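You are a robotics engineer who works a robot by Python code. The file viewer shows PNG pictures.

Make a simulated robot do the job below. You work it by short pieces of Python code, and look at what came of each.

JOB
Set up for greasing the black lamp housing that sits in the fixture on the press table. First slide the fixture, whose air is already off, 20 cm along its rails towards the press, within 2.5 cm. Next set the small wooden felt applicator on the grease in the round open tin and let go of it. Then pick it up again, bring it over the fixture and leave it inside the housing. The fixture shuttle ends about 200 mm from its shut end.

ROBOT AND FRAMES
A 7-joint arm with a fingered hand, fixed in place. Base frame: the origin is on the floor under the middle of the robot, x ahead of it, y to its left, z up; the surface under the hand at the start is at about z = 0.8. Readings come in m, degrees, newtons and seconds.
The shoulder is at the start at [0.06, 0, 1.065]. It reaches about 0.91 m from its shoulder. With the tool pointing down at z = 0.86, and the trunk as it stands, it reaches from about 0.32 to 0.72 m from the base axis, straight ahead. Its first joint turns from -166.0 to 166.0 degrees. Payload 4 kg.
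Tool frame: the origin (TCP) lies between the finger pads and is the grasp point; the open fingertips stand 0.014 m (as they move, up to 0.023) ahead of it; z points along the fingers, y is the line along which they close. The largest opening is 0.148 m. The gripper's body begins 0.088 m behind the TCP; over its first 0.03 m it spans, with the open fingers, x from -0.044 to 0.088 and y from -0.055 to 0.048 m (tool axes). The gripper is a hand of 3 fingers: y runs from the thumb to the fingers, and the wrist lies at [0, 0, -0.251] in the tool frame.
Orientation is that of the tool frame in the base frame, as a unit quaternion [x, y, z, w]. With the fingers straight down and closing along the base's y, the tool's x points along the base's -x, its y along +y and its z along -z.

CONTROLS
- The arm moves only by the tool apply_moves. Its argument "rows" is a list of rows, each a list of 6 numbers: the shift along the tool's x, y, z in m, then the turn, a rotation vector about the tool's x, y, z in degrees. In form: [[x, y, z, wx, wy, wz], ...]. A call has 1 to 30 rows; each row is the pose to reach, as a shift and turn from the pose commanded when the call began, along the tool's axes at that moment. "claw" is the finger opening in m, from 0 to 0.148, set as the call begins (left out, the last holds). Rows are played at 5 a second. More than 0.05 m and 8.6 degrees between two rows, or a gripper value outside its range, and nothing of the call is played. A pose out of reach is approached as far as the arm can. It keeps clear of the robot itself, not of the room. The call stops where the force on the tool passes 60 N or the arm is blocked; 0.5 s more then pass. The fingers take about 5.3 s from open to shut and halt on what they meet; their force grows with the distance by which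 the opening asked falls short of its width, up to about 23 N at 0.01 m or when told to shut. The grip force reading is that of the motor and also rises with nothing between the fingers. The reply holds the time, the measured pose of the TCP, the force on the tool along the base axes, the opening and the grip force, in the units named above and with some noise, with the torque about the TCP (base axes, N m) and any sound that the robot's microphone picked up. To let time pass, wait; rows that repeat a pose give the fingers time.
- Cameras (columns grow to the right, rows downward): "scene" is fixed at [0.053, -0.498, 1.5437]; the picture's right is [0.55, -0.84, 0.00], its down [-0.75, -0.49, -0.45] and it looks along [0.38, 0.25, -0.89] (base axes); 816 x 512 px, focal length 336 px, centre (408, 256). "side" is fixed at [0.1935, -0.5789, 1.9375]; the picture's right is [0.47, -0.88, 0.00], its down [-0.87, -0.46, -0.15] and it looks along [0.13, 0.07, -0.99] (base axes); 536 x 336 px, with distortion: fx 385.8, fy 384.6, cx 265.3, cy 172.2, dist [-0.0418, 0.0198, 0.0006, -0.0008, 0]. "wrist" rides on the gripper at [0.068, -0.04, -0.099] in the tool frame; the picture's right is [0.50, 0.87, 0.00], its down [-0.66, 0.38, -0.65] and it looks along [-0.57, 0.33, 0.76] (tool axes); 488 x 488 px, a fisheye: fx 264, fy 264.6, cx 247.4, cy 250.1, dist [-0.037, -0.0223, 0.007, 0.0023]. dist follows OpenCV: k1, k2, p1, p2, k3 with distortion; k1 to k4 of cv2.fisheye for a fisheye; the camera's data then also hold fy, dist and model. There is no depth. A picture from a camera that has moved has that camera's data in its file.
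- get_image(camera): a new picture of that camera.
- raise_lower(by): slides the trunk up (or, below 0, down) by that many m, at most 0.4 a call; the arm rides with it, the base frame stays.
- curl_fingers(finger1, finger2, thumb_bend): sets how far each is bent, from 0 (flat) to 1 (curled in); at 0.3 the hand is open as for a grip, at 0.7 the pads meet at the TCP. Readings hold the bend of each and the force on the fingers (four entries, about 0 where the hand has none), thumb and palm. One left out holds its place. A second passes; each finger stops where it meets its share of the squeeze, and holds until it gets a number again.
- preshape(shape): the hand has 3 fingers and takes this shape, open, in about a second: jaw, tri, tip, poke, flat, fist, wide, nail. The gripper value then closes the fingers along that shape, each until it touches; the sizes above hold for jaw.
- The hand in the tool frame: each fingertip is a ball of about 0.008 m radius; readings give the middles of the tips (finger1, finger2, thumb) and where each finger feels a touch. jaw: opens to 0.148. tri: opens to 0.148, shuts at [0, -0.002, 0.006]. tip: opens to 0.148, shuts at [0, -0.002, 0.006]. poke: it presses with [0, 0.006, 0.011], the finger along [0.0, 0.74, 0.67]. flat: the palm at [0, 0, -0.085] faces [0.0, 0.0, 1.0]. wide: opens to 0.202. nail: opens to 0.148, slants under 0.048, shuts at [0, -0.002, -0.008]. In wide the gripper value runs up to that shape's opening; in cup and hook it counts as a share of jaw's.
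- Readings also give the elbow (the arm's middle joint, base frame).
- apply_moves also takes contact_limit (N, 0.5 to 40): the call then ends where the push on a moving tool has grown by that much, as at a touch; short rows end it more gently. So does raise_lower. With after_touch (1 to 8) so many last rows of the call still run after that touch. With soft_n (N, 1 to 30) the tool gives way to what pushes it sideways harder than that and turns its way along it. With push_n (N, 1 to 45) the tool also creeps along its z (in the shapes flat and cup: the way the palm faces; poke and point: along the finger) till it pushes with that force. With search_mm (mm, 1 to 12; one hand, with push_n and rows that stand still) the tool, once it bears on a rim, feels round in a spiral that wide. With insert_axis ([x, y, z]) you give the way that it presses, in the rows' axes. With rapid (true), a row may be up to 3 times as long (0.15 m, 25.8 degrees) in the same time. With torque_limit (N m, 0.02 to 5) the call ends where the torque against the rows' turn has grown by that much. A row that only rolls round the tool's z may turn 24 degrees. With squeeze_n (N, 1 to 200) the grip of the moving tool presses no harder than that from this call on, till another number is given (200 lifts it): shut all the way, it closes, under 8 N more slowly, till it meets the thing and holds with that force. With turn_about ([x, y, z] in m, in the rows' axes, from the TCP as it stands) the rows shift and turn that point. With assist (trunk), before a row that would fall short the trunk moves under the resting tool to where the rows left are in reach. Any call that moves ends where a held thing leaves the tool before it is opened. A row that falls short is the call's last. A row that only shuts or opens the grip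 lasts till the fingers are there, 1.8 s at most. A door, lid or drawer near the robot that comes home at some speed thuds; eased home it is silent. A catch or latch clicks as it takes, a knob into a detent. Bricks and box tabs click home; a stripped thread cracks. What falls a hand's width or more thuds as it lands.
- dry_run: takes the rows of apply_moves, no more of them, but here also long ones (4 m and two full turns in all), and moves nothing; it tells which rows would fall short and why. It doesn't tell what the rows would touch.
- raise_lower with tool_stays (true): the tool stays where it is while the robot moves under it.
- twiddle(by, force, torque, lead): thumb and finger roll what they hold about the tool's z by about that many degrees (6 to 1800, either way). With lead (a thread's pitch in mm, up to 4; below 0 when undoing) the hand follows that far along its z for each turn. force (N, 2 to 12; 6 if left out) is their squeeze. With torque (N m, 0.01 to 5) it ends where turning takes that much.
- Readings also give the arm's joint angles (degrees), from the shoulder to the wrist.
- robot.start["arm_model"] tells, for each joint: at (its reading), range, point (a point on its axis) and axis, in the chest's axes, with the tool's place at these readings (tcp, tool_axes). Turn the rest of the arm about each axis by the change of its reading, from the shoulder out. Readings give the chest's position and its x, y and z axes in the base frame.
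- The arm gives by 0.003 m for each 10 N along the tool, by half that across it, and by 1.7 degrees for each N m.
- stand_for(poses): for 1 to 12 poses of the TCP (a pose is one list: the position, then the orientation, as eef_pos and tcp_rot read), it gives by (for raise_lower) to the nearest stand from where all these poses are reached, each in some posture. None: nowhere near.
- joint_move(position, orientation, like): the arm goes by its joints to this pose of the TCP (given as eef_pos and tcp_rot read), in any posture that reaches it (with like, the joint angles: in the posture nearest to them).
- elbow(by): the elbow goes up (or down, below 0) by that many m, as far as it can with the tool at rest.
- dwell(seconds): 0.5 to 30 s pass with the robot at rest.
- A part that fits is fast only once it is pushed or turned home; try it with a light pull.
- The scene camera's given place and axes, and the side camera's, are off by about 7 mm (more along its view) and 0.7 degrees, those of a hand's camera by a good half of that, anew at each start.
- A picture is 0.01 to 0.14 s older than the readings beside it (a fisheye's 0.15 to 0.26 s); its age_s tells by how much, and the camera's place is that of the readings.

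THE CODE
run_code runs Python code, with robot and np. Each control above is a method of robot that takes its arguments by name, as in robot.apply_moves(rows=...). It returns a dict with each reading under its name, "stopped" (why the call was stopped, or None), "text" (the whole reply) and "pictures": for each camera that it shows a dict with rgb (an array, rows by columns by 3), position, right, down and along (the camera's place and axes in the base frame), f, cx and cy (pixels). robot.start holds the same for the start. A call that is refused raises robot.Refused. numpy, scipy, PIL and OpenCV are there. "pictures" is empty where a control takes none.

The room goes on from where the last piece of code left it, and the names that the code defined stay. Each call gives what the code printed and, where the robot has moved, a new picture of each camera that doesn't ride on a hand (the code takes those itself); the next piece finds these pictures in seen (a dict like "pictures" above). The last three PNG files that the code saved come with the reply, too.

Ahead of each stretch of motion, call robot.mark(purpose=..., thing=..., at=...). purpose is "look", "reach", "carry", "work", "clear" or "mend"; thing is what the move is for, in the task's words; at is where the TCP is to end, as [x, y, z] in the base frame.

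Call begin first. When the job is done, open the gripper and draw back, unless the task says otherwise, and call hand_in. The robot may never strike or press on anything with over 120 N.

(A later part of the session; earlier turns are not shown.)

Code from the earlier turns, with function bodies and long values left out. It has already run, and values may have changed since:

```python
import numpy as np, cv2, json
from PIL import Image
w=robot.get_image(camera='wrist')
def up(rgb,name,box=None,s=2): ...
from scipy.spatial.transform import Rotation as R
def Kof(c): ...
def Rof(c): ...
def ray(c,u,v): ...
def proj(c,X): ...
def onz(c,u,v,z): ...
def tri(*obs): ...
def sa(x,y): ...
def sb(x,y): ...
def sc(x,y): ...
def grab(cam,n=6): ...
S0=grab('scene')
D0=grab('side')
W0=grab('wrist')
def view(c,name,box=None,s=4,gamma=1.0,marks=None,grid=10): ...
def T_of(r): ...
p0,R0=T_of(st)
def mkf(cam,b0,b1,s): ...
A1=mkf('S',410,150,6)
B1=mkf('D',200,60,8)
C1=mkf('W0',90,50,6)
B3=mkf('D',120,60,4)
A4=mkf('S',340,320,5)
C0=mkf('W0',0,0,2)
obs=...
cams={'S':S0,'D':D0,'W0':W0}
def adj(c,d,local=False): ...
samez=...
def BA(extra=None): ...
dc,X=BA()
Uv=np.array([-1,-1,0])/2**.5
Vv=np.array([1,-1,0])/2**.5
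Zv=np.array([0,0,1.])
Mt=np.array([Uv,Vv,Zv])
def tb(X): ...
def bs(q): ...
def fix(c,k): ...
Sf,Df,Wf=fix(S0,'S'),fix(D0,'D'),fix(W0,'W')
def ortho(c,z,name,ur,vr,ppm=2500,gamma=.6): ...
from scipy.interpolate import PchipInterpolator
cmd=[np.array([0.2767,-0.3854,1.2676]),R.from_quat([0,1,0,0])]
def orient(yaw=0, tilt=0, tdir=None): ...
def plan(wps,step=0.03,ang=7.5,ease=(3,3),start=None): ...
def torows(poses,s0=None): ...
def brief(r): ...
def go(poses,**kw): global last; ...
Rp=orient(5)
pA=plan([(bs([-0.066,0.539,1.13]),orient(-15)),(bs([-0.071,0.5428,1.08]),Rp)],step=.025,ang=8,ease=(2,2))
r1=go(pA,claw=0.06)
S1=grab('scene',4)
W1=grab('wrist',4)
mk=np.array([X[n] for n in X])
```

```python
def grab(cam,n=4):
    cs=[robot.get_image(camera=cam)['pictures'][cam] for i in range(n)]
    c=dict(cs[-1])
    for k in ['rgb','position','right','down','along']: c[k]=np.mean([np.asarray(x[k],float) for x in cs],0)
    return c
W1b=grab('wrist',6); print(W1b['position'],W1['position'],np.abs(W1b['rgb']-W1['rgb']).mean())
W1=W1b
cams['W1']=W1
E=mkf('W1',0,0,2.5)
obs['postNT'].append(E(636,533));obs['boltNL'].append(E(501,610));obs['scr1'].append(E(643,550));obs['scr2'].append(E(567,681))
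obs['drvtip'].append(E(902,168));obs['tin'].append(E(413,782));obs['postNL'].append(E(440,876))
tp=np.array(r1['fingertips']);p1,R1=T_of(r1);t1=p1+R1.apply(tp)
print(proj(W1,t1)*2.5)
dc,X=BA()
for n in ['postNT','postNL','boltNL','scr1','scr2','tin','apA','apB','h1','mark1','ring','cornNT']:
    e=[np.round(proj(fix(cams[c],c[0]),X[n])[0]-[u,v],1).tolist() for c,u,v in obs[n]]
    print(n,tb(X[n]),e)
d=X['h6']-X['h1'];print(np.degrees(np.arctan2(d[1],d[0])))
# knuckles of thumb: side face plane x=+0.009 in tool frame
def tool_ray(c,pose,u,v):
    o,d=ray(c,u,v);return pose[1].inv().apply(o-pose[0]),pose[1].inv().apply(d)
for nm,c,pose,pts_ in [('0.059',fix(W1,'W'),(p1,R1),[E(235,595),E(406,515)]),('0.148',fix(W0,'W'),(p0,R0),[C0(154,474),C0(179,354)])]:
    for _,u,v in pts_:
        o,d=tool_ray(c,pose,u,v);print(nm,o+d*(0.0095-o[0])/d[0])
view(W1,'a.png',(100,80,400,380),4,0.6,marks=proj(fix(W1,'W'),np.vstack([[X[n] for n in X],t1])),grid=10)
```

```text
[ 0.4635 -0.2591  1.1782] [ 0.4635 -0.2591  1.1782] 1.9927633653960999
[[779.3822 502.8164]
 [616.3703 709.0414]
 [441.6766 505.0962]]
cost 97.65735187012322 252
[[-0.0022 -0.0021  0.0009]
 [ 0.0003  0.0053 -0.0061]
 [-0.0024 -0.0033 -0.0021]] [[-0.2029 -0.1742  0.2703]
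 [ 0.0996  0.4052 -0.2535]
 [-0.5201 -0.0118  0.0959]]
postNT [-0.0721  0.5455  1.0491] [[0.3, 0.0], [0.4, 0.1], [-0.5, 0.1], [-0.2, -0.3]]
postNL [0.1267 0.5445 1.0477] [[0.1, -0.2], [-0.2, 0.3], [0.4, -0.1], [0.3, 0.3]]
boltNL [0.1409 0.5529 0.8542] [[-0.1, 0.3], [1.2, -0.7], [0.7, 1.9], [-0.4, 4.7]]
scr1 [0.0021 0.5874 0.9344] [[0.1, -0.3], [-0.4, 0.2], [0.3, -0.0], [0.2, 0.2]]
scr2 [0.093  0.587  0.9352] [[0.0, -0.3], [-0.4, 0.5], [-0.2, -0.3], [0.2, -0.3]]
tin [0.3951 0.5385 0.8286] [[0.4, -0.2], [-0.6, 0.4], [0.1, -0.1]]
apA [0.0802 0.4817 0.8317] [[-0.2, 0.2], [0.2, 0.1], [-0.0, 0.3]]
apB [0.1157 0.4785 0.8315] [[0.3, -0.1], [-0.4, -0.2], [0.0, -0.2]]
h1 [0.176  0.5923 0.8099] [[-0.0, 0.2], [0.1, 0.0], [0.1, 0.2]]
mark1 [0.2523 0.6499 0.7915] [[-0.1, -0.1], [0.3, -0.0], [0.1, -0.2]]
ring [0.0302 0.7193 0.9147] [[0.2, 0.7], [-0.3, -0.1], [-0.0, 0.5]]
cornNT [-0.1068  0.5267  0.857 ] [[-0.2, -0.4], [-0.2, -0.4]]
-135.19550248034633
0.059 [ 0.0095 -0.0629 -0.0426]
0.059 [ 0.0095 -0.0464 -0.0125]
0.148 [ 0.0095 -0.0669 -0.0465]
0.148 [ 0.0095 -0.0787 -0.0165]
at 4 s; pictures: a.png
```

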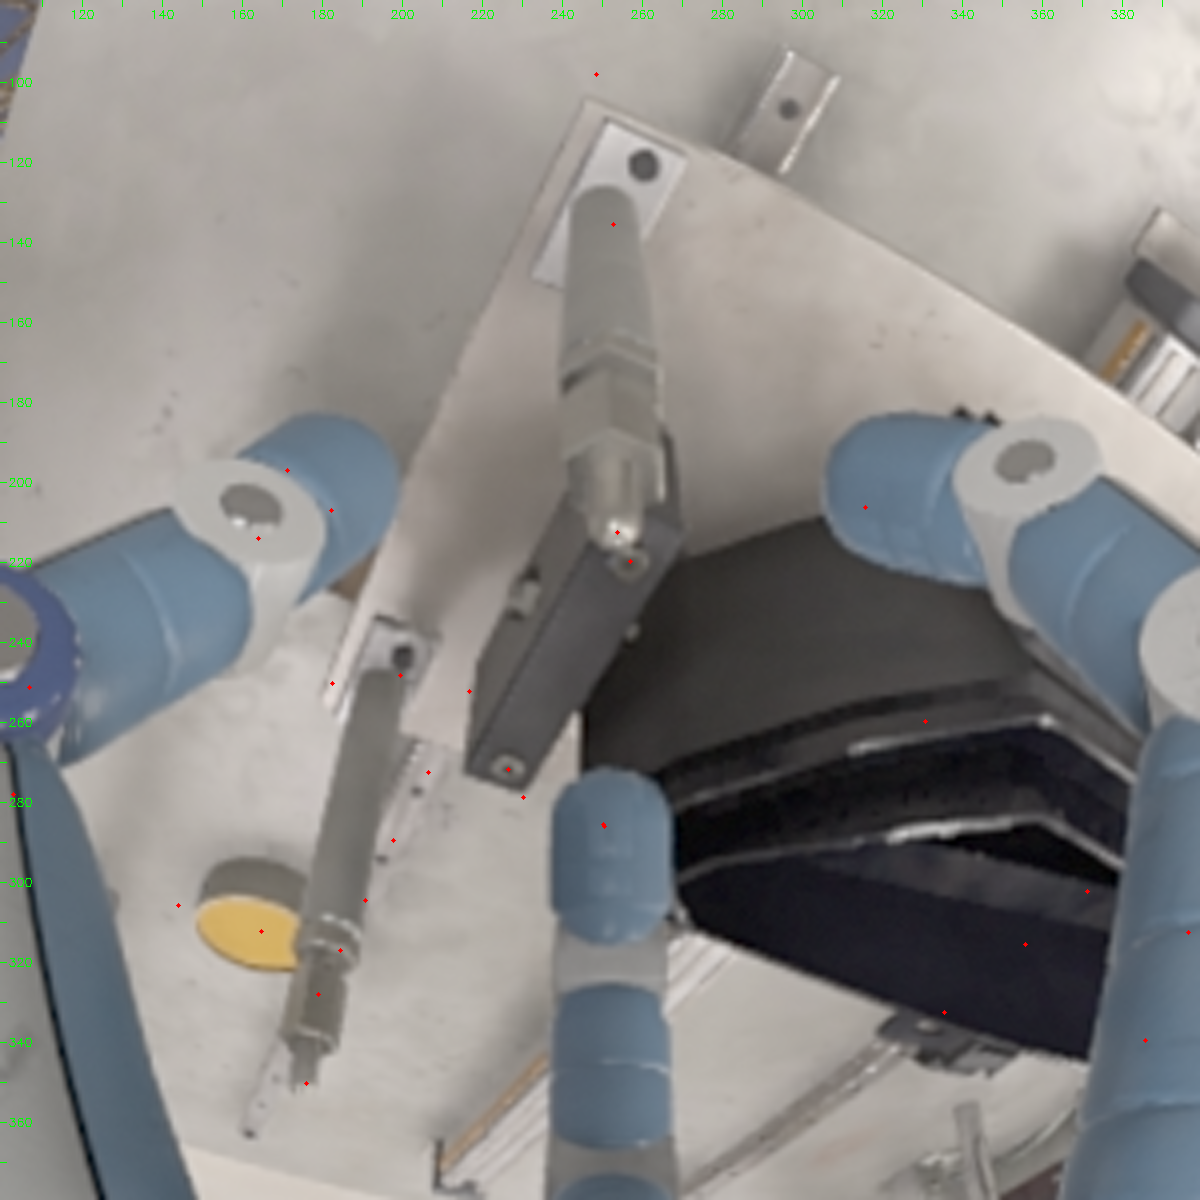

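```python
E2=mkf('W1',100,80,4)
obs['boltNL'].pop()
obs['boltNL2']=[C1(668,322),E2(403,657)]
samez[1].append('boltNL2')
obs['cornNT']=[A1(121,428),C1(926,846)]
dc,X=BA()
for n in ['h1','h2','h3','h4']: print(n,(proj(fix(W1,'W'),X[n])[0]-[100,80])*4+1.5)
def rep(ns):
  for n in ns:
    e=[np.round(proj(fix(cams[c],c[0]),X[n])[0]-[u,v],1).tolist() for c,u,v in obs[n]]
    print(n,tb(X[n]),e)
rep(['postNT','postNL','boltNL','boltNL2','scr1','scr2','tin','apA','apB','h1','mark1','ring','cornNT'])
d=X['h6']-X['h1'];print(np.degrees(np.arctan2(d[1],d[0])),np.linalg.norm(d))
print((proj(fix(W1,'W'),t1)-[100,80])*4+1.5)
```

```text
cost 32.12384026499667 255
[[-0.0018 -0.0026  0.0032]
 [ 0.0047  0.0033 -0.0005]
 [-0.0021 -0.0017 -0.002 ]] [[-0.1941 -0.1532  0.3274]
 [-0.0342  0.0921 -0.1498]
 [-0.284  -0.0991  0.1049]]
h1 [463.2034 705.2367]
h2 [422.1775 785.5168]
h3 [388.148  852.7898]
h4 [360.242  911.8058]
postNT [-0.0714  0.5459  1.0497] [[0.3, 0.0], [0.4, -0.2], [-0.7, 0.1], [-0.4, -0.3]]
postNL [0.1266 0.5445 1.0483] [[0.1, -0.1], [-0.1, 0.2], [0.5, 0.0], [0.2, 0.6]]
boltNL [0.1463 0.5473 0.8822] [[0.1, -0.1], [0.0, 0.3], [0.1, 0.1]]
boltNL2 [0.1071 0.5473 0.8823] [[0.3, -0.2], [0.3, 0.1]]
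scr1 [0.0025 0.5873 0.9347] [[0.0, -0.0], [-0.1, -0.0], [0.4, 0.1], [0.1, 0.3]]
scr2 [0.0932 0.5869 0.9356] [[-0.0, -0.0], [-0.0, 0.3], [0.1, -0.1], [0.2, -0.2]]
tin [0.3936 0.538  0.8288] [[0.0, -0.1], [-0.2, 0.2], [0.2, 0.0]]
apA [0.0822 0.4812 0.8404] [[-0.2, 0.2], [0.3, 0.2], [0.0, 0.4]]
apB [0.1172 0.478  0.8403] [[0.3, -0.1], [-0.3, -0.1], [0.0, -0.2]]
h1 [0.1768 0.59   0.8195] [[-0.0, 0.2], [0.2, 0.1], [0.1, 0.2]]
mark1 [0.2521 0.6464 0.8023] [[-0.0, -0.2], [0.3, 0.0], [0.1, -0.2]]
ring [0.0325 0.7163 0.9202] [[0.2, 0.7], [-0.3, -0.0], [0.0, 0.6]]
cornNT [-0.1018  0.5257  0.8651] [[-0.2, -0.3], [-0.2, -0.3]]
-135.2657777216908 0.3001198257712338
[[863.0078 497.8197]
 [603.5646 820.0967]
 [329.9594 501.2672]]
at 4 s; pictures: none, as the robot has not moved
```

```python
obs['h2'].append(E2(417,791));obs['h3'].append(E2(381,858))
tgt=bs([-0.0712,0.5448,.992])
robot.mark(purpose='reach',thing='fixture (its rear post)',at=tgt.tolist())
pB=plan([(bs([-0.0712,0.5446,1.05]),Rp),(tgt,Rp)],step=.022,ease=(1,2))
print(len(pB))
r2=go(pB,claw=0.04)
if not r2['stopped'] and np.linalg.norm(r2['wrist_force'])<4:
    r3=go([(tgt,Rp)],claw=0.0)
W2=grab('wrist');S2=grab('scene')
view(W2,'a.png',None,2.5,0.6,grid=20)
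view(S2,'b.png',(380,80,540,260),6,0.8)
```

```text
6
t 6.1 stopped None | pos tb [-0.0713  0.5444  0.9911] cmd tb [-0.0712  0.5448  0.992 ] rot err [ 0.07  0.15 -0.12] F tb [-0.1 -0.6  0.2]
t: 6.1
eef_pos: [0.4354, -0.3345, 0.9911]
tcp_rot: [0.94, 0.341, -0.001, -0.001]
wrist_force: [-0.3, 0.5, 0.2]
ft_torque: [0.0, -0.03, -0.01]
grip_width: 0.0393
grasp_force: 0.0
shape: jaw
bend: [0.59, 0.59, 0.59]
finger forces: [0.0, 0.1, 0.1, 0.0, 0.0, 0.0]
fingertips: [[0.0244, 0.0146, 0.0062], [-0.0245, 0.014, 0.006], [0.0001, -0.0276, 0.0058]]
joint angles: [30.1, 29.7, -16.6, 85.5, 8.9, 66.2, 2.0]
elbow: [0.2262, -0.1079, 1.3379]
joints allow a turn about the tool's z of: [200.0, -190.0]
trunk travel left (down, up): [-0.5, 0.09]
chest position: [0.0006, -0.0014, 1.0655]
chest axes: [[1.0, 0.0, -0.0001], [0.0, 1.0, 0.0001], [0.0001, -0.0001, 1.0]]
t 8.3 stopped None | pos tb [-0.071   0.5443  0.9909] cmd tb [-0.0712  0.5448  0.992 ] rot err [ 0.03  0.25 -0.23] F tb [ 0.4 -1.4  0.7]
t: 8.3
eef_pos: [0.4351, -0.3347, 0.9909]
tcp_rot: [0.94, 0.34, -0.002, -0.001]
wrist_force: [-1.3, 0.7, 0.7]
mean force: [-0.52, 0.08, 0.0]
ft_torque: [-0.02, 0.03, 0.01]
grip_width: 0.015
grasp_force: 16.9
shape: jaw
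bend: [0.68, 0.66, 0.65]
finger forces: [13.2, 15.3, 0.1, 0.0, 15.7, 0.0]
fingertips: [[0.0112, 0.0067, 0.0051], [-0.0141, 0.0079, 0.0056], [0.0, -0.0151, 0.0057]]
touch: [[0.0065, 0.004, 0.0047], [-0.01, 0.005, 0.006], [-0.0009, -0.0102, 0.0054]]
joint angles: [30.1, 29.7, -16.6, 85.6, 8.8, 66.2, 2.0]
elbow: [0.2262, -0.1079, 1.3379]
joints allow a turn about the tool's z of: [200.0, -190.0]
trunk travel left (down, up): [-0.5, 0.09]
chest position: [0.0007, -0.0015, 1.0655]
chest axes: [[1.0, 0.0, -0.0002], [0.0, 1.0, 0.0002], [0.0002, -0.0002, 1.0]]
at 8 s; pictures: scene, side, a.png, b.png
```

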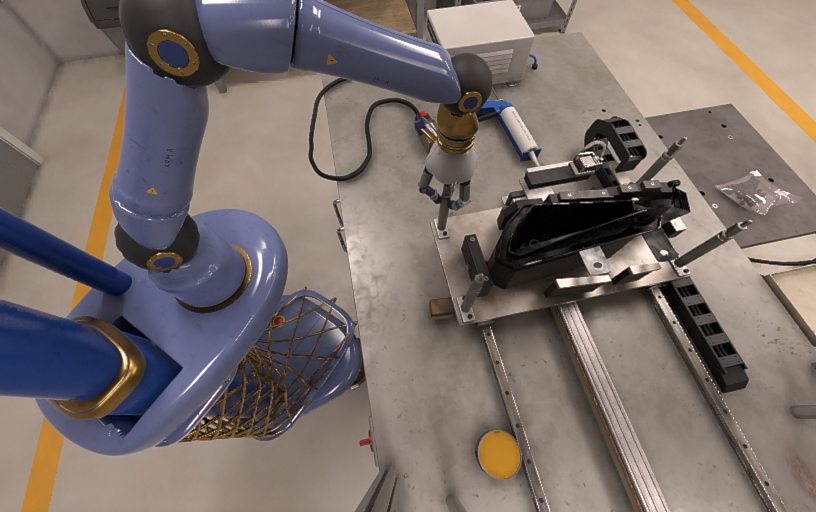

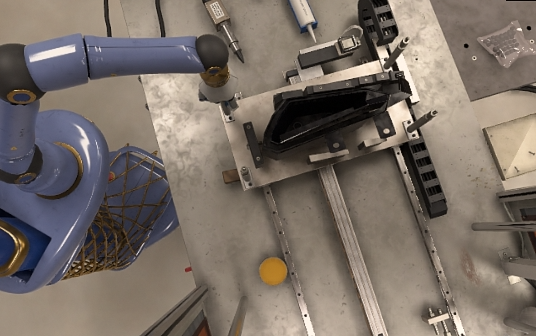

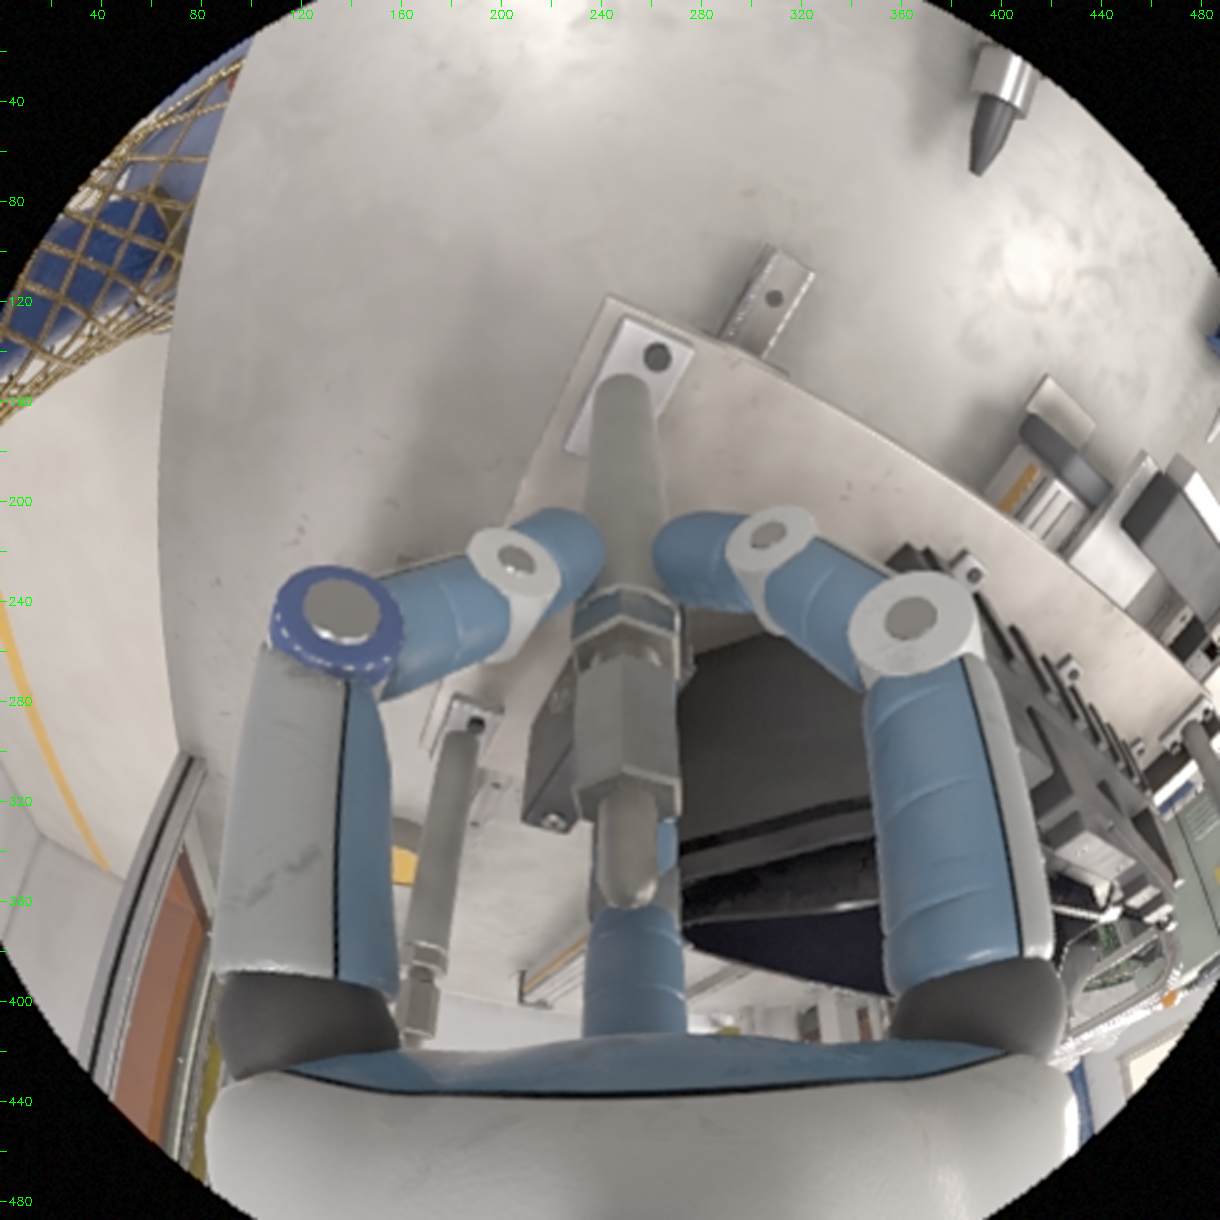

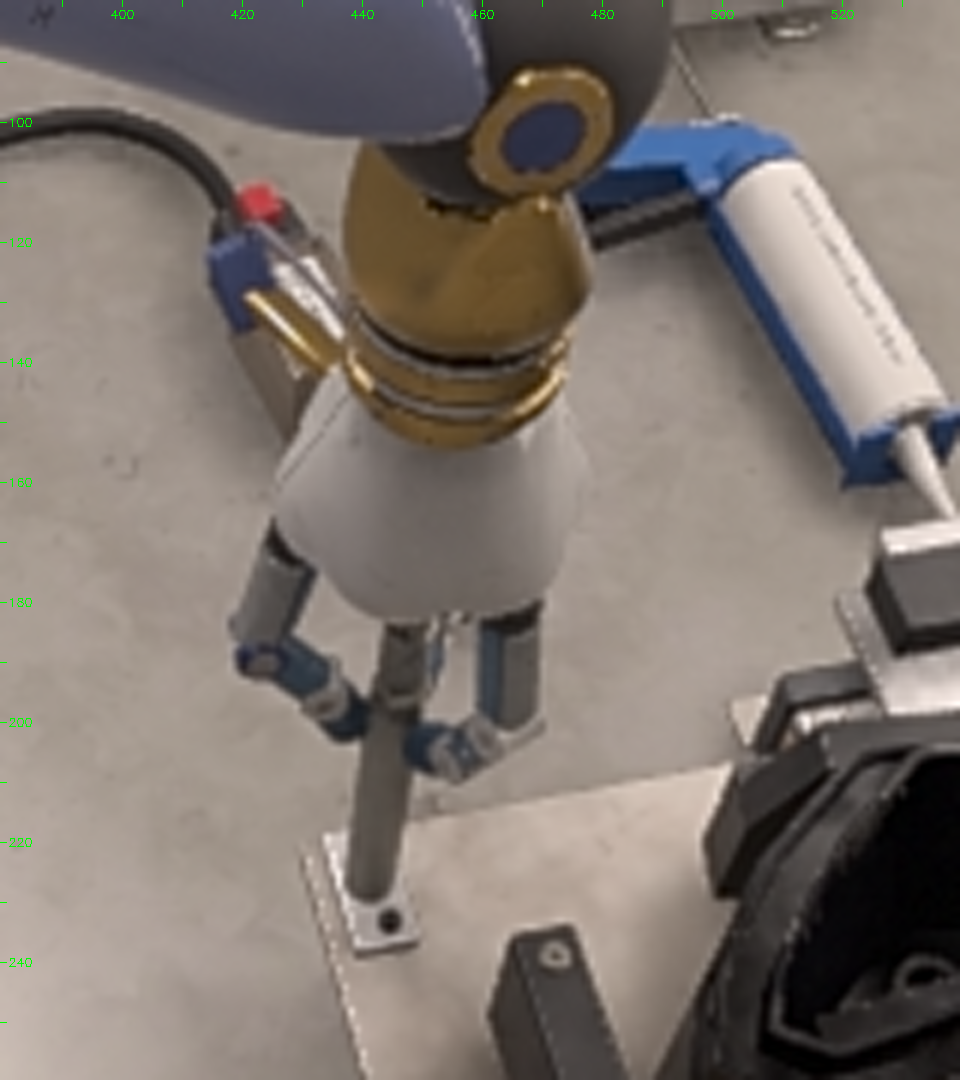

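```python
cams['W2']=W2;F=mkf('W2',0,0,2.5)
obs['boltNT2']=[E2(643,165),F(657,357)];samez[1].append('boltNT2')
obs['topNT']=[E2(586,98),F(610,295)]
obs['h0']=[E2(789,108),F(774,298),B1(313,305)];samez[0].append('h0')
obs['boltNL2'].append(F(477,723));obs['scr2'].append(F(555,821));obs['drvtip'].append(F(978,174))
def extra(X): return list((tb(X['postNT'])[:2]-[-0.0696,0.5443])/0.0007)+[(X['mark1'][2]-.8)/.003]
dc,X=BA(extra)
rep(['postNT','postNL','boltNL2','boltNT2','topNT','scr2','tin','apA','apB','h0','h2','h6','mark1','ring','cornNT','cornNL'])
d=X['h6']-X['h0'];print(np.degrees(np.arctan2(d[1],d[0])),np.linalg.norm(d))
for nm,c,pose,pts_ in [('0.015',fix(W2,'W'),T_of(r3),[F(341,610),F(514,559)]),('0.059',fix(W1,'W'),(p1,R1),[E(235,595),E(406,515)]),('0.148',fix(W0,'W'),(p0,R0),[C0(154,474),C0(179,354)])]:
    for _,u,v in pts_:
        o,d=tool_ray(c,pose,u,v);print(nm,o+d*(0.0095-o[0])/d[0])
Sf,Df=fix(S0,'S'),fix(D0,'D')
print('rod',tb(onz(Sf,*A4(556,897)[1:],.8)),tb(onz(Df,*B3(496,958)[1:],.8)))
```

```text
cost 56.390651163801174 284
[[-0.0015 -0.0029  0.0032]
 [ 0.0057  0.0021 -0.0002]
 [-0.0024 -0.0018 -0.0024]] [[-0.3072 -0.1857  0.3136]
 [-0.1546  0.0352 -0.1624]
 [-0.178  -0.03    0.0835]]
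postNT [-0.071   0.5457  1.0487] [[0.3, 0.0], [0.4, -0.3], [-0.7, 0.0], [-0.8, -0.1]]
postNL [0.1272 0.5445 1.0475] [[0.2, -0.0], [-0.1, 0.2], [0.6, 0.1], [0.2, 0.6]]
boltNL2 [0.1077 0.5473 0.881 ] [[0.3, 0.0], [0.2, 0.3], [-0.1, -0.1]]
boltNT2 [-0.0897  0.5477  0.8812] [[-1.1, 0.8], [0.6, -0.5]]
topNT [-0.1037  0.5245  0.8883] [[-0.5, -0.1], [0.3, 0.0]]
scr2 [0.0937 0.5871 0.934 ] [[0.0, 0.0], [0.1, 0.3], [0.1, -0.0], [0.2, -0.1], [-0.1, -0.1]]
tin [0.3949 0.5381 0.8267] [[-0.0, -0.1], [-0.0, 0.2], [0.1, 0.0]]
apA [0.0833 0.4807 0.8404] [[-0.2, 0.2], [0.3, 0.2], [0.0, 0.4]]
apB [0.1183 0.4777 0.8403] [[0.3, -0.1], [-0.3, -0.0], [0.0, -0.2]]
h0 [-0.1206  0.5899  0.8215] [[-1.1, 0.3], [0.8, -0.3], [0.1, 0.5]]
h2 [0.2381 0.5886 0.8215] [[-0.1, 0.0], [-0.0, 0.1], [0.2, -0.1], [0.4, 0.1]]
h6 [0.4776 0.588  0.8213] [[0.1, 0.1], [-0.1, -0.1]]
mark1 [0.2531 0.6462 0.8017] [[0.0, -0.2], [0.3, 0.0], [0.2, -0.2]]
ring [0.0334 0.716  0.9198] [[0.2, 0.7], [-0.4, -0.1], [0.0, 0.5]]
cornNT [-0.1004  0.5251  0.8651] [[-0.3, -0.4], [-0.2, -0.3]]
cornNL [0.1569 0.5261 0.8652] [[0.0, 0.3], [-0.3, -0.1], [-0.1, 0.2]]
-135.17878559763096 0.5981654710050569
0.015 [ 0.0095 -0.0475 -0.0388]
0.015 [ 0.0095 -0.0265 -0.0137]
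0.059 [ 0.0095 -0.0624 -0.044 ]
0.059 [ 0.0095 -0.0461 -0.0139]
0.148 [ 0.0095 -0.0664 -0.048 ]
0.148 [ 0.0095 -0.0782 -0.018 ]
rod [0.4472 0.4352 0.8   ] [0.4492 0.4348 0.8   ]
at 8 s; pictures: none, as the robot has not moved
```

```python
rt=[0.008,0.0151,0.0376,0.06,0.082]
K1r=PchipInterpolator(rt,[0.0415,0.0475,0.0624,0.069,0.0664]);K1z=PchipInterpolator(rt,[-.038,-.0385,-.0435,-.048,-.0475])
K2r=PchipInterpolator(rt,[0.020,0.0265,0.0461,0.0635,0.0782]);K2z=PchipInterpolator(rt,[-.013,-.013,-.0135,-.016,-.017])
fdir=np.array([[.866,.5,0],[-.866,.5,0],[0,-1,0]])
def hand_spheres(rs):
    S=[];N=[]
    for i,(d,r) in enumerate(zip(fdir,rs)):
        ch=[(r,.006,.008),(float(K2r(r)),float(K2z(r)),.0095),(float(K1r(r)),float(K1z(r)),.0115),(.039,-.085,.011)]
        for a,b in zip(ch[:-1],ch[1:]):
            for t in np.linspace(0,1,6):
                q=np.array(a)*(1-t)+np.array(b)*t;S.append([*(d*q[0]+[0,0,q[1]]),q[2]]);N.append(['f1','f2','th'][i])
    for z,rr in [(-.093,.043),(-.11,.043),(-.13,.04)]:
        for a in np.radians(np.arange(0,360,12)): S.append([rr*np.cos(a),rr*np.sin(a),z,.006]);N.append('body')
    for z in np.arange(-.15,-.24,-.015): S.append([0,0,z,.037]);N.append('wrist')
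    S.append([0,0,-.251,.042]);N.append('wrist')
    S.append([.072,-.042,-.105,.02]);N.append('cam');S.append([.052,-.03,-.112,.012]);N.append('cam')
    return np.array(S),np.array(N)
def sd_box(Q,lo,hi):
    c=(np.array(lo)+hi)/2;h=(np.array(hi)-lo)/2;d=np.abs(Q-c)-h
    return np.linalg.norm(np.maximum(d,0),axis=1)+np.minimum(d.max(1),0)
def sd_cyl(Q,u,v,r,top):
    a=np.hypot(Q[:,0]-u,Q[:,1]-v)-r;b=Q[:,2]-top
    return np.hypot(np.maximum(a,0),np.maximum(b,0))+np.minimum(np.maximum(a,b),0)
_hs={}
def clear(p_tb,rot,rs,s,detail=False,arm=True):
    key=tuple(np.round(rs,4))
    if key not in _hs:_hs[key]=hand_spheres(rs)
    S,N=_hs[key];Q=np.array(p_tb)+tb(rot.apply(S[:,:3]));rad=S[:,3]
    if arm:
        wq=np.array(p_tb)+tb(rot.apply([0,0,-.251]));d=np.array([-.042,.042,wq[2]+.15])-wq;d/=np.linalg.norm(d)
        Q=np.vstack([Q,[wq+d*t for t in np.arange(.03,.31,.03)]]);rad=np.r_[rad,np.linspace(.035,.05,10)];N=np.r_[N,['arm']*10]
    O={'plate':sd_box(Q,[-.099+s,.525,.862],[.157+s,1.04,.876]),
       'footNT':sd_box(Q,[-.098+s,.531,.87],[-.042+s,.558,.883]),'footNL':sd_box(Q,[.099+s,.531,.87],[.155+s,.558,.883]),
       'postNT':sd_cyl(Q,-.070+s,.5447,.0095,1.05),'postNL':sd_cyl(Q,.1273+s,.5445,.0095,1.05),
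       'block':sd_box(Q,[-.008+s,.576,.87],[.104+s,.598,.936]),
       'housing':sd_box(Q,[-.04+s,.61,.87],[.10+s,1.0,.99]),
       'rod':sd_cyl(Q,.448,.435,.011,2),'frame':sd_box(Q,[.372,.30,.8],[.9,.348,2])}
    out={k:(float((v-rad).min()),str(N[np.argmin(v-rad)])) for k,v in O.items()}
    if detail: return {k:(round(v[0],4),v[1]) for k,v in out.items() if v[0]<.03}
    return min(v[0] for v in out.values())
def az(a): a=np.radians(a);return np.array([np.sin(a),np.cos(a),0])
near=np.array([.1008,.479,0]);byaw=5;L=.055
def pick_pose(df,tilt,tdir,zt=.829):
    rot=orient(byaw,tilt,tdir);mid=near+az(byaw)*df+[0,0,zt]
    return mid-tb(rot.apply([0,.0147,.006])),rot
def moved(pose,c0,c1,dyaw):
    Rz=R.from_rotvec([0,0,-np.radians(dyaw)])
    return np.array(c1)+tb(Rz.apply(bs(pose[0]-c0))),Rz*pose[1]
c0=near+az(byaw)*L/2+[0,0,.8];c1=np.array([.3945,.538,.824])
print(tb(moved((c0,orient(0)),c0,c1,30)[1].apply([0,1,0])))
res=[]
for s in [.19,.2]:
  for df in [.016,.022,.028,.036]:
    best=[]
    for tilt,tdir in [(0,180)]+[(t,d) for t in [5,10,15,20,25,30] for d in [150,180,210,240]]:
        pp=pick_pose(df,tilt,tdir);ro=[.036]*3
        a=clear(*pp,ro,s)
        if a<.003: continue
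        b,dy=max((clear(*moved(pp,c0,c1,dy),ro,s),dy) for dy in range(-170,181,10))
        b2,dy2=max((clear(*moved(pp,c0,c1,dy),ro,s),dy) for dy in range(-70,71,5))
        best.append((round(min(a,b2),4),round(a,4),round(b2,4),dy2,tilt,tdir,'any',round(b,4),dy))
    best.sort(reverse=True);print(s,df);[print('   ',b) for b in best[:5]]
```

```text
[0.5   0.866 0.   ]
0.19 0.016
    (0.0116, 0.0116, 0.017, -50, 5, 180, 'any', 0.0292, -110)
    (0.0116, 0.0116, 0.0159, -50, 5, 210, 'any', 0.0302, -110)
    (0.0112, 0.0259, 0.0112, 55, 30, 150, 'any', 0.0333, -110)
    (0.0108, 0.0108, 0.0157, -50, 5, 150, 'any', 0.0275, -110)
    (0.0105, 0.0234, 0.0105, 55, 25, 150, 'any', 0.0321, -110)
0.19 0.022
    (0.0143, 0.02, 0.0143, 50, 30, 150, 'any', 0.0283, -100)
    (0.0129, 0.0174, 0.0129, 45, 25, 150, 'any', 0.0317, -100)
    (0.0113, 0.0148, 0.0113, 40, 20, 150, 'any', 0.0338, -100)
    (0.0094, 0.0117, 0.0094, 35, 15, 150, 'any', 0.0332, -100)
    (0.0077, 0.0083, 0.0077, -50, 10, 150, 'any', 0.0262, -100)
0.19 0.028
    (0.0141, 0.0141, 0.0171, 45, 30, 150, 'any', 0.0314, -100)
    (0.0115, 0.0115, 0.0154, 40, 25, 150, 'any', 0.0305, -100)
    (0.0089, 0.0093, 0.0089, -50, 25, 240, 'any', 0.0124, 150)
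    (0.0088, 0.0088, 0.0134, 35, 20, 150, 'any', 0.0289, -100)
    (0.0074, 0.0118, 0.0074, 35, 20, 180, 'any', 0.0189, -120)
0.19 0.036
    (0.0093, 0.0094, 0.0093, 35, 30, 180, 'any', 0.0155, -120)
    (0.0067, 0.0067, 0.0086, 30, 25, 180, 'any', 0.0136, -120)
    (0.0063, 0.0063, 0.0136, 40, 30, 150, 'any', 0.024, -100)
    (0.0039, 0.0039, 0.0097, 30, 20, 180, 'any', 0.0182, -110)
    (0.0035, 0.0035, 0.0144, 35, 25, 150, 'any', 0.0237, -90)
0.2 0.016
    (0.0116, 0.0116, 0.0128, -50, 5, 180, 'any', 0.02, -110)
    (0.0116, 0.0116, 0.0128, -55, 5, 210, 'any', 0.0208, -110)
    (0.0108, 0.0108, 0.0125, -50, 5, 150, 'any', 0.0207, -100)
    (0.0104, 0.0104, 0.0156, -55, 5, 240, 'any', 0.0207, -110)
    (0.0073, 0.0073, 0.014, -55, 0, 180, 'any', 0.0172, -110)
0.2 0.022
    (0.0077, 0.0083, 0.0077, -50, 10, 150, 'any', 0.022, -100)
    (0.0076, 0.0076, 0.009, -55, 10, 240, 'any', 0.0126, -120)
    (0.0065, 0.02, 0.0065, 55, 30, 150, 'any', 0.028, -100)
    (0.0058, 0.0058, 0.0105, -55, 5, 210, 'any', 0.0154, -110)
    (0.0057, 0.0104, 0.0057, -45, 15, 240, 'any', 0.0061, -140)
0.2 0.028
    (0.0101, 0.0141, 0.0101, 55, 30, 150, 'any', 0.022, -100)
    (0.0099, 0.0115, 0.0099, 50, 25, 150, 'any', 0.0205, -100)
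    (0.0079, 0.0088, 0.0079, 45, 20, 150, 'any', 0.0226, -90)
    (0.0057, 0.0057, 0.0057, 40, 15, 150, 'any', 0.0177, -100)
    (0.0054, 0.0093, 0.0054, -50, 25, 240, 'any', 0.0054, -50)
0.2 0.036
    (0.0063, 0.0063, 0.0134, 45, 30, 150, 'any', 0.0193, -90)
    (0.0035, 0.0035, 0.0112, 40, 25, 150, 'any', 0.0207, -90)
    (0.0017, 0.0067, 0.0017, 35, 25, 180, 'any', 0.0103, -110)
    (0.0012, 0.0035, 0.0012, -50, 30, 240, 'any', 0.0067, 150)
    (0.0004, 0.0094, 0.0004, 35, 30, 180, 'any', 0.0055, -120)
at 8 s; pictures: none, as the robot has not moved
```

```python
tgt=bs([-0.0712+0.197,0.5446,.992])
pC=plan([(tgt,Rp)],step=.010,ease=(4,4));print(len(pC))
robot.mark(purpose='work',thing='fixture',at=tgt.tolist())
r4=go(pC)
W3=grab('wrist');S3=grab('scene',6);D3=grab('side',6)
view(W3,'a.png',None,2.5,0.6,grid=20)
ortho(fix(D3,'D'),.975,'b.png',(.08,.44),(.46,1.02),gamma=.5)
ortho(fix(S3,'S'),.975,'c.png',(.08,.44),(.46,1.02),gamma=.5)
```

```text
24
t 13.4 stopped None | pos tb [0.1148 0.5495 0.9932] cmd tb [0.1258 0.5446 0.992 ] rot err [ 0.21 -0.9  -0.12] F tb [-21.9   8.1   2.2]
t: 13.4
eef_pos: [0.3074, -0.4697, 0.9932]
tcp_rot: [0.94, 0.341, 0.008, 0.001]
wrist_force: [21.2, 9.8, 2.2]
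ft_torque: [0.13, -0.28, -0.16]
grip_width: 0.0125
grasp_force: 23.0
shape: jaw
bend: [0.6, 0.76, 0.68]
finger forces: [29.3, 0.0, 0.0, 0.1, 0.0, 0.0]
fingertips: [[0.0279, 0.0023, 0.0082], [0.0043, 0.0051, -0.0028], [-0.0007, -0.0048, 0.0014]]
touch: [[0.024, -0.0005, 0.0085], -, -]
joint angles: [50.9, 34.3, -18.7, 77.8, 12.2, 69.7, -20.7]
elbow: [0.189, -0.1756, 1.3207]
joints allow a turn about the tool's z of: [220.0, -190.0]
trunk travel left (down, up): [-0.5, 0.09]
chest position: [0.0023, 0.0015, 1.0633]
chest axes: [[1.0, 0.0001, -0.0019], [-0.0001, 1.0, -0.001], [0.0019, 0.001, 1.0]]
at 13 s; pictures: scene, side, a.png, b.png, c.png
```

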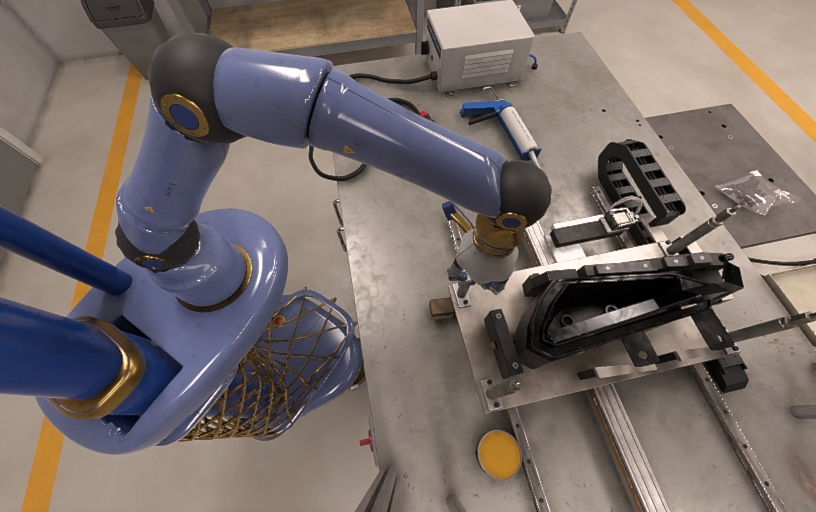

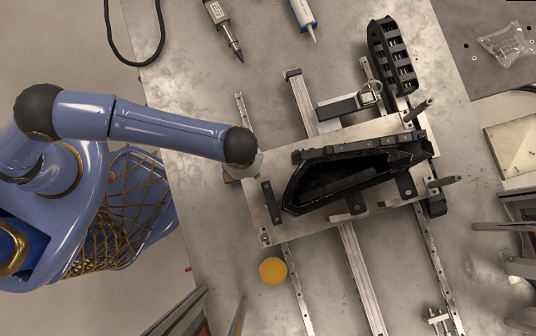

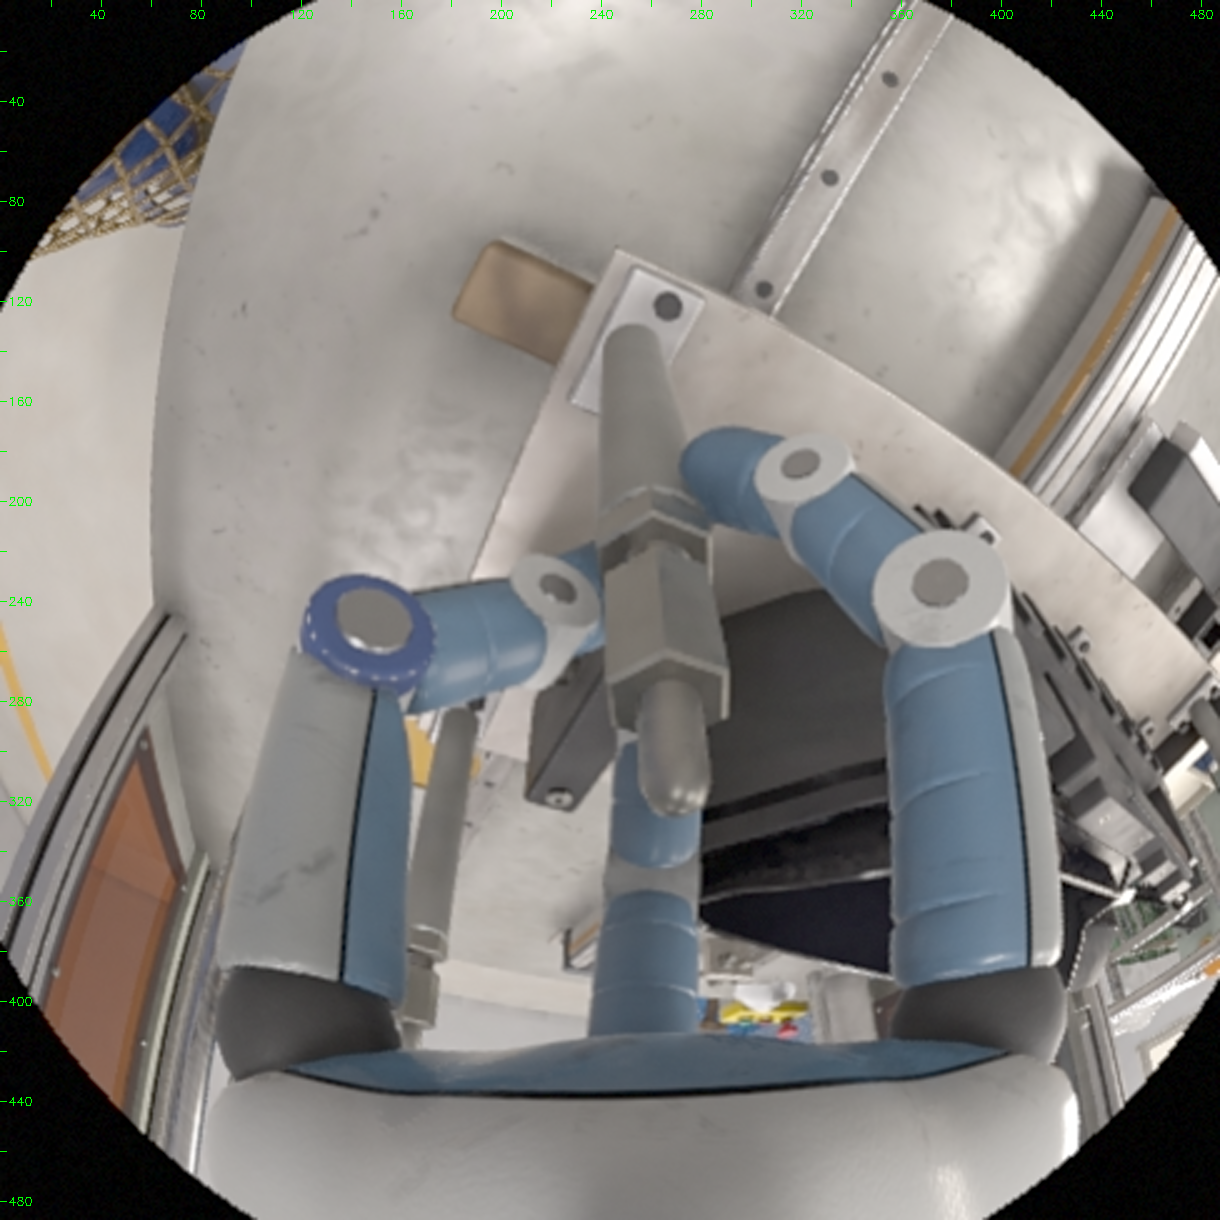

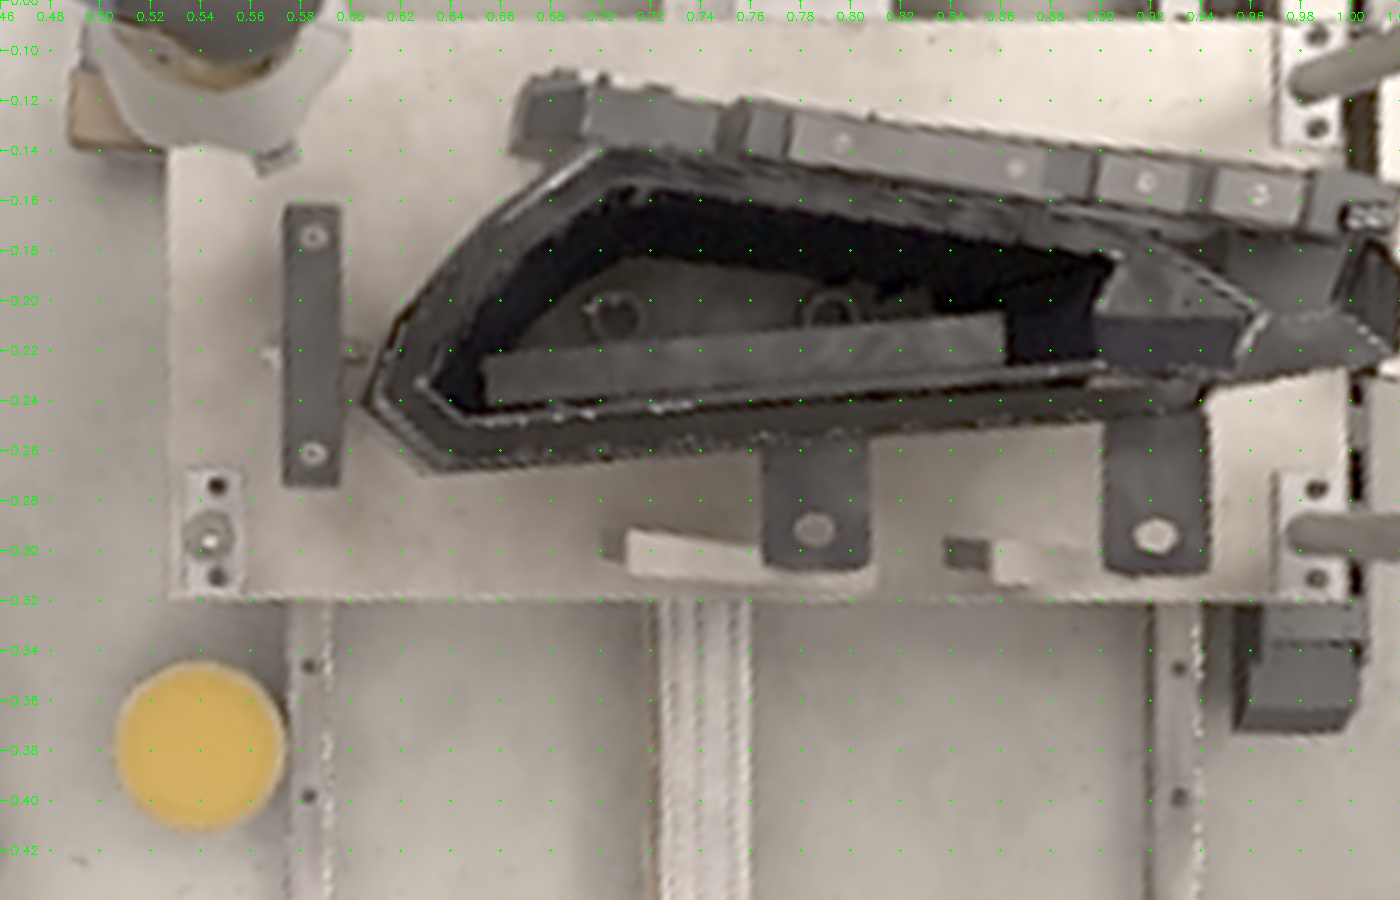

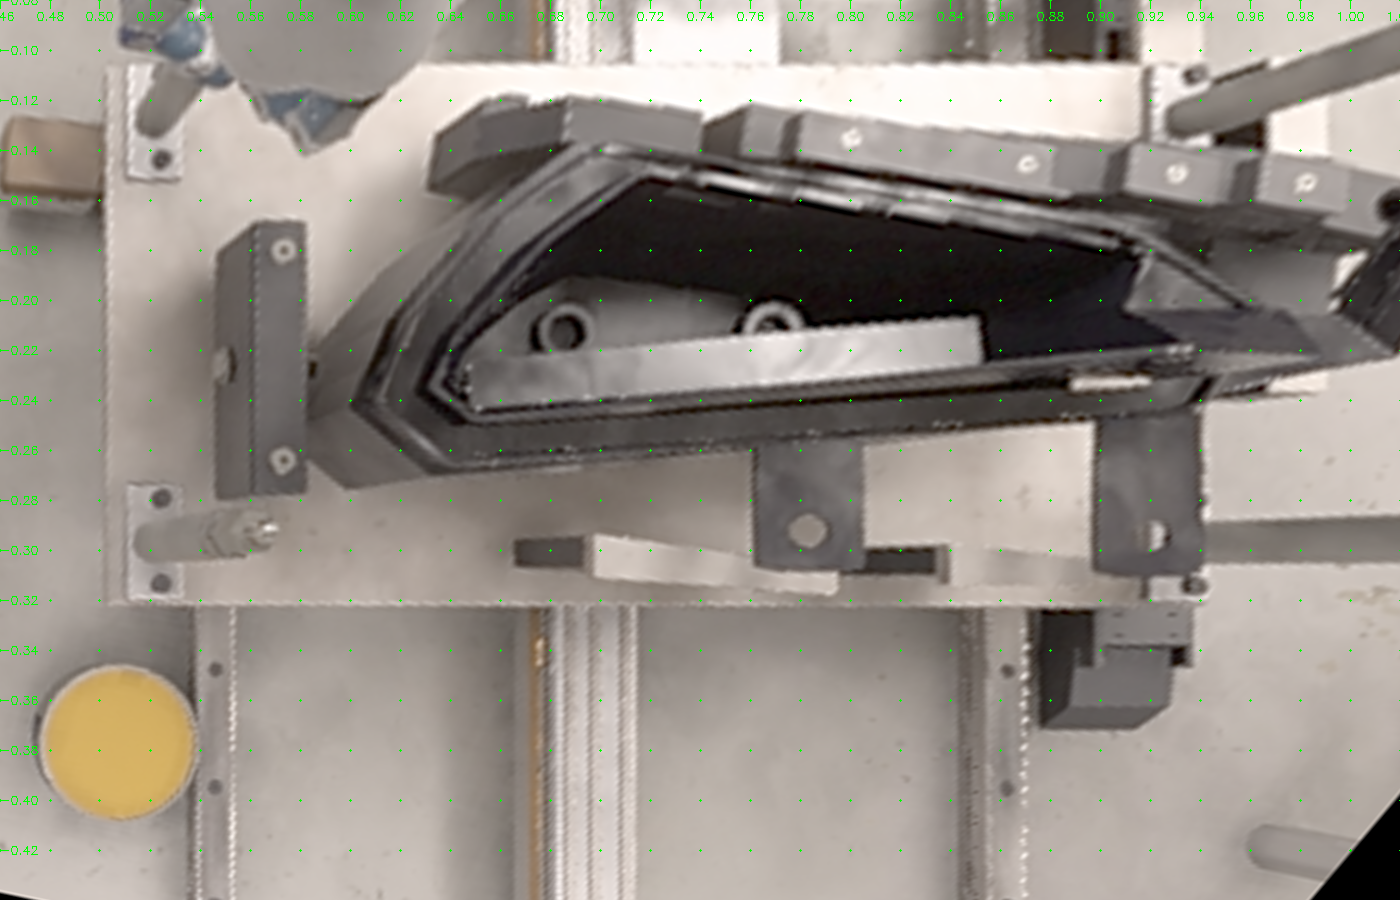

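```python
def measure_s(Dn,Sn,guess):
    out=[]
    for c0_,c1_,k in [(D0,Dn,'D'),(S0,Sn,'S')]:
        for n in ['scr2','tab1','s2','s3']:
            q=tb(X[n]);h=.012
            def o(c,u0,u1):
                us=np.arange(u0,u1,.0004);vs=np.arange(q[1]-h,q[1]+h,.0004);VV,UU=np.meshgrid(vs,us)
                p=proj(fix(c,k),bs(np.c_[UU.ravel(),VV.ravel(),np.full(UU.size,q[2])])).reshape(*UU.shape,2).astype(np.float32)
                return cv2.remap(np.asarray(c['rgb'],np.float32).mean(2),p[...,0],p[...,1],cv2.INTER_CUBIC)
            t=o(c0_,q[0]-h,q[0]+h);im=o(c1_,q[0]-h+guess-.02,q[0]+h+guess+.02)
            m=cv2.matchTemplate(im,t,cv2.TM_CCOEFF_NORMED)[:,0];out.append((k,n,round(guess-.02+.0004*int(np.argmax(m)),4),round(float(m.max()),2)))
    return out
print(measure_s(D3,S3,.17))
G=mkf('W3',0,0,2.5)
W3f=fix(W3,'W')
for nm,p,z in [('h',G(764,289),.82),('h',G(829,178),.82),('h',G(890,79),.82),('apA',G(492,238),.84),('apB',G(450,317),.84),('e1',G(591,288),.84),('e2',G(556,364),.84),('felt',G(505,236),.80),('felt',G(590,278),.80),('plate',G(617,248),.875)]:
    print(nm,tb(onz(W3f,*p[1:],z)))
view(W3,'a.png',(165,75,265,165),10,0.7)
view(S3,'b.png',(420,285,470,330),20,0.7)
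```

```text
[('D', 'scr2', 0.168, 0.86), ('D', 'tab1', 0.1664, 0.97), ('D', 's2', 0.1672, 0.9), ('D', 's3', 0.166, 0.81), ('S', 'scr2', 0.15, 0.71), ('S', 'tab1', 0.178, 0.38), ('S', 's2', 0.168, 0.79), ('S', 's3', 0.1684, 0.71)]
h [0.0613 0.5907 0.82  ]
h [0.002  0.5905 0.82  ]
h [-0.0582  0.5907  0.82  ]
apA [0.0843 0.4829 0.84  ]
apB [0.1204 0.4792 0.84  ]
e1 [0.0893 0.5257 0.84  ]
e2 [0.1238 0.5259 0.84  ]
felt [0.0881 0.4833 0.8   ]
felt [0.0926 0.5254 0.8   ]
plate [0.0666 0.5256 0.875 ]
at 13 s; pictures: a.png, b.png
```

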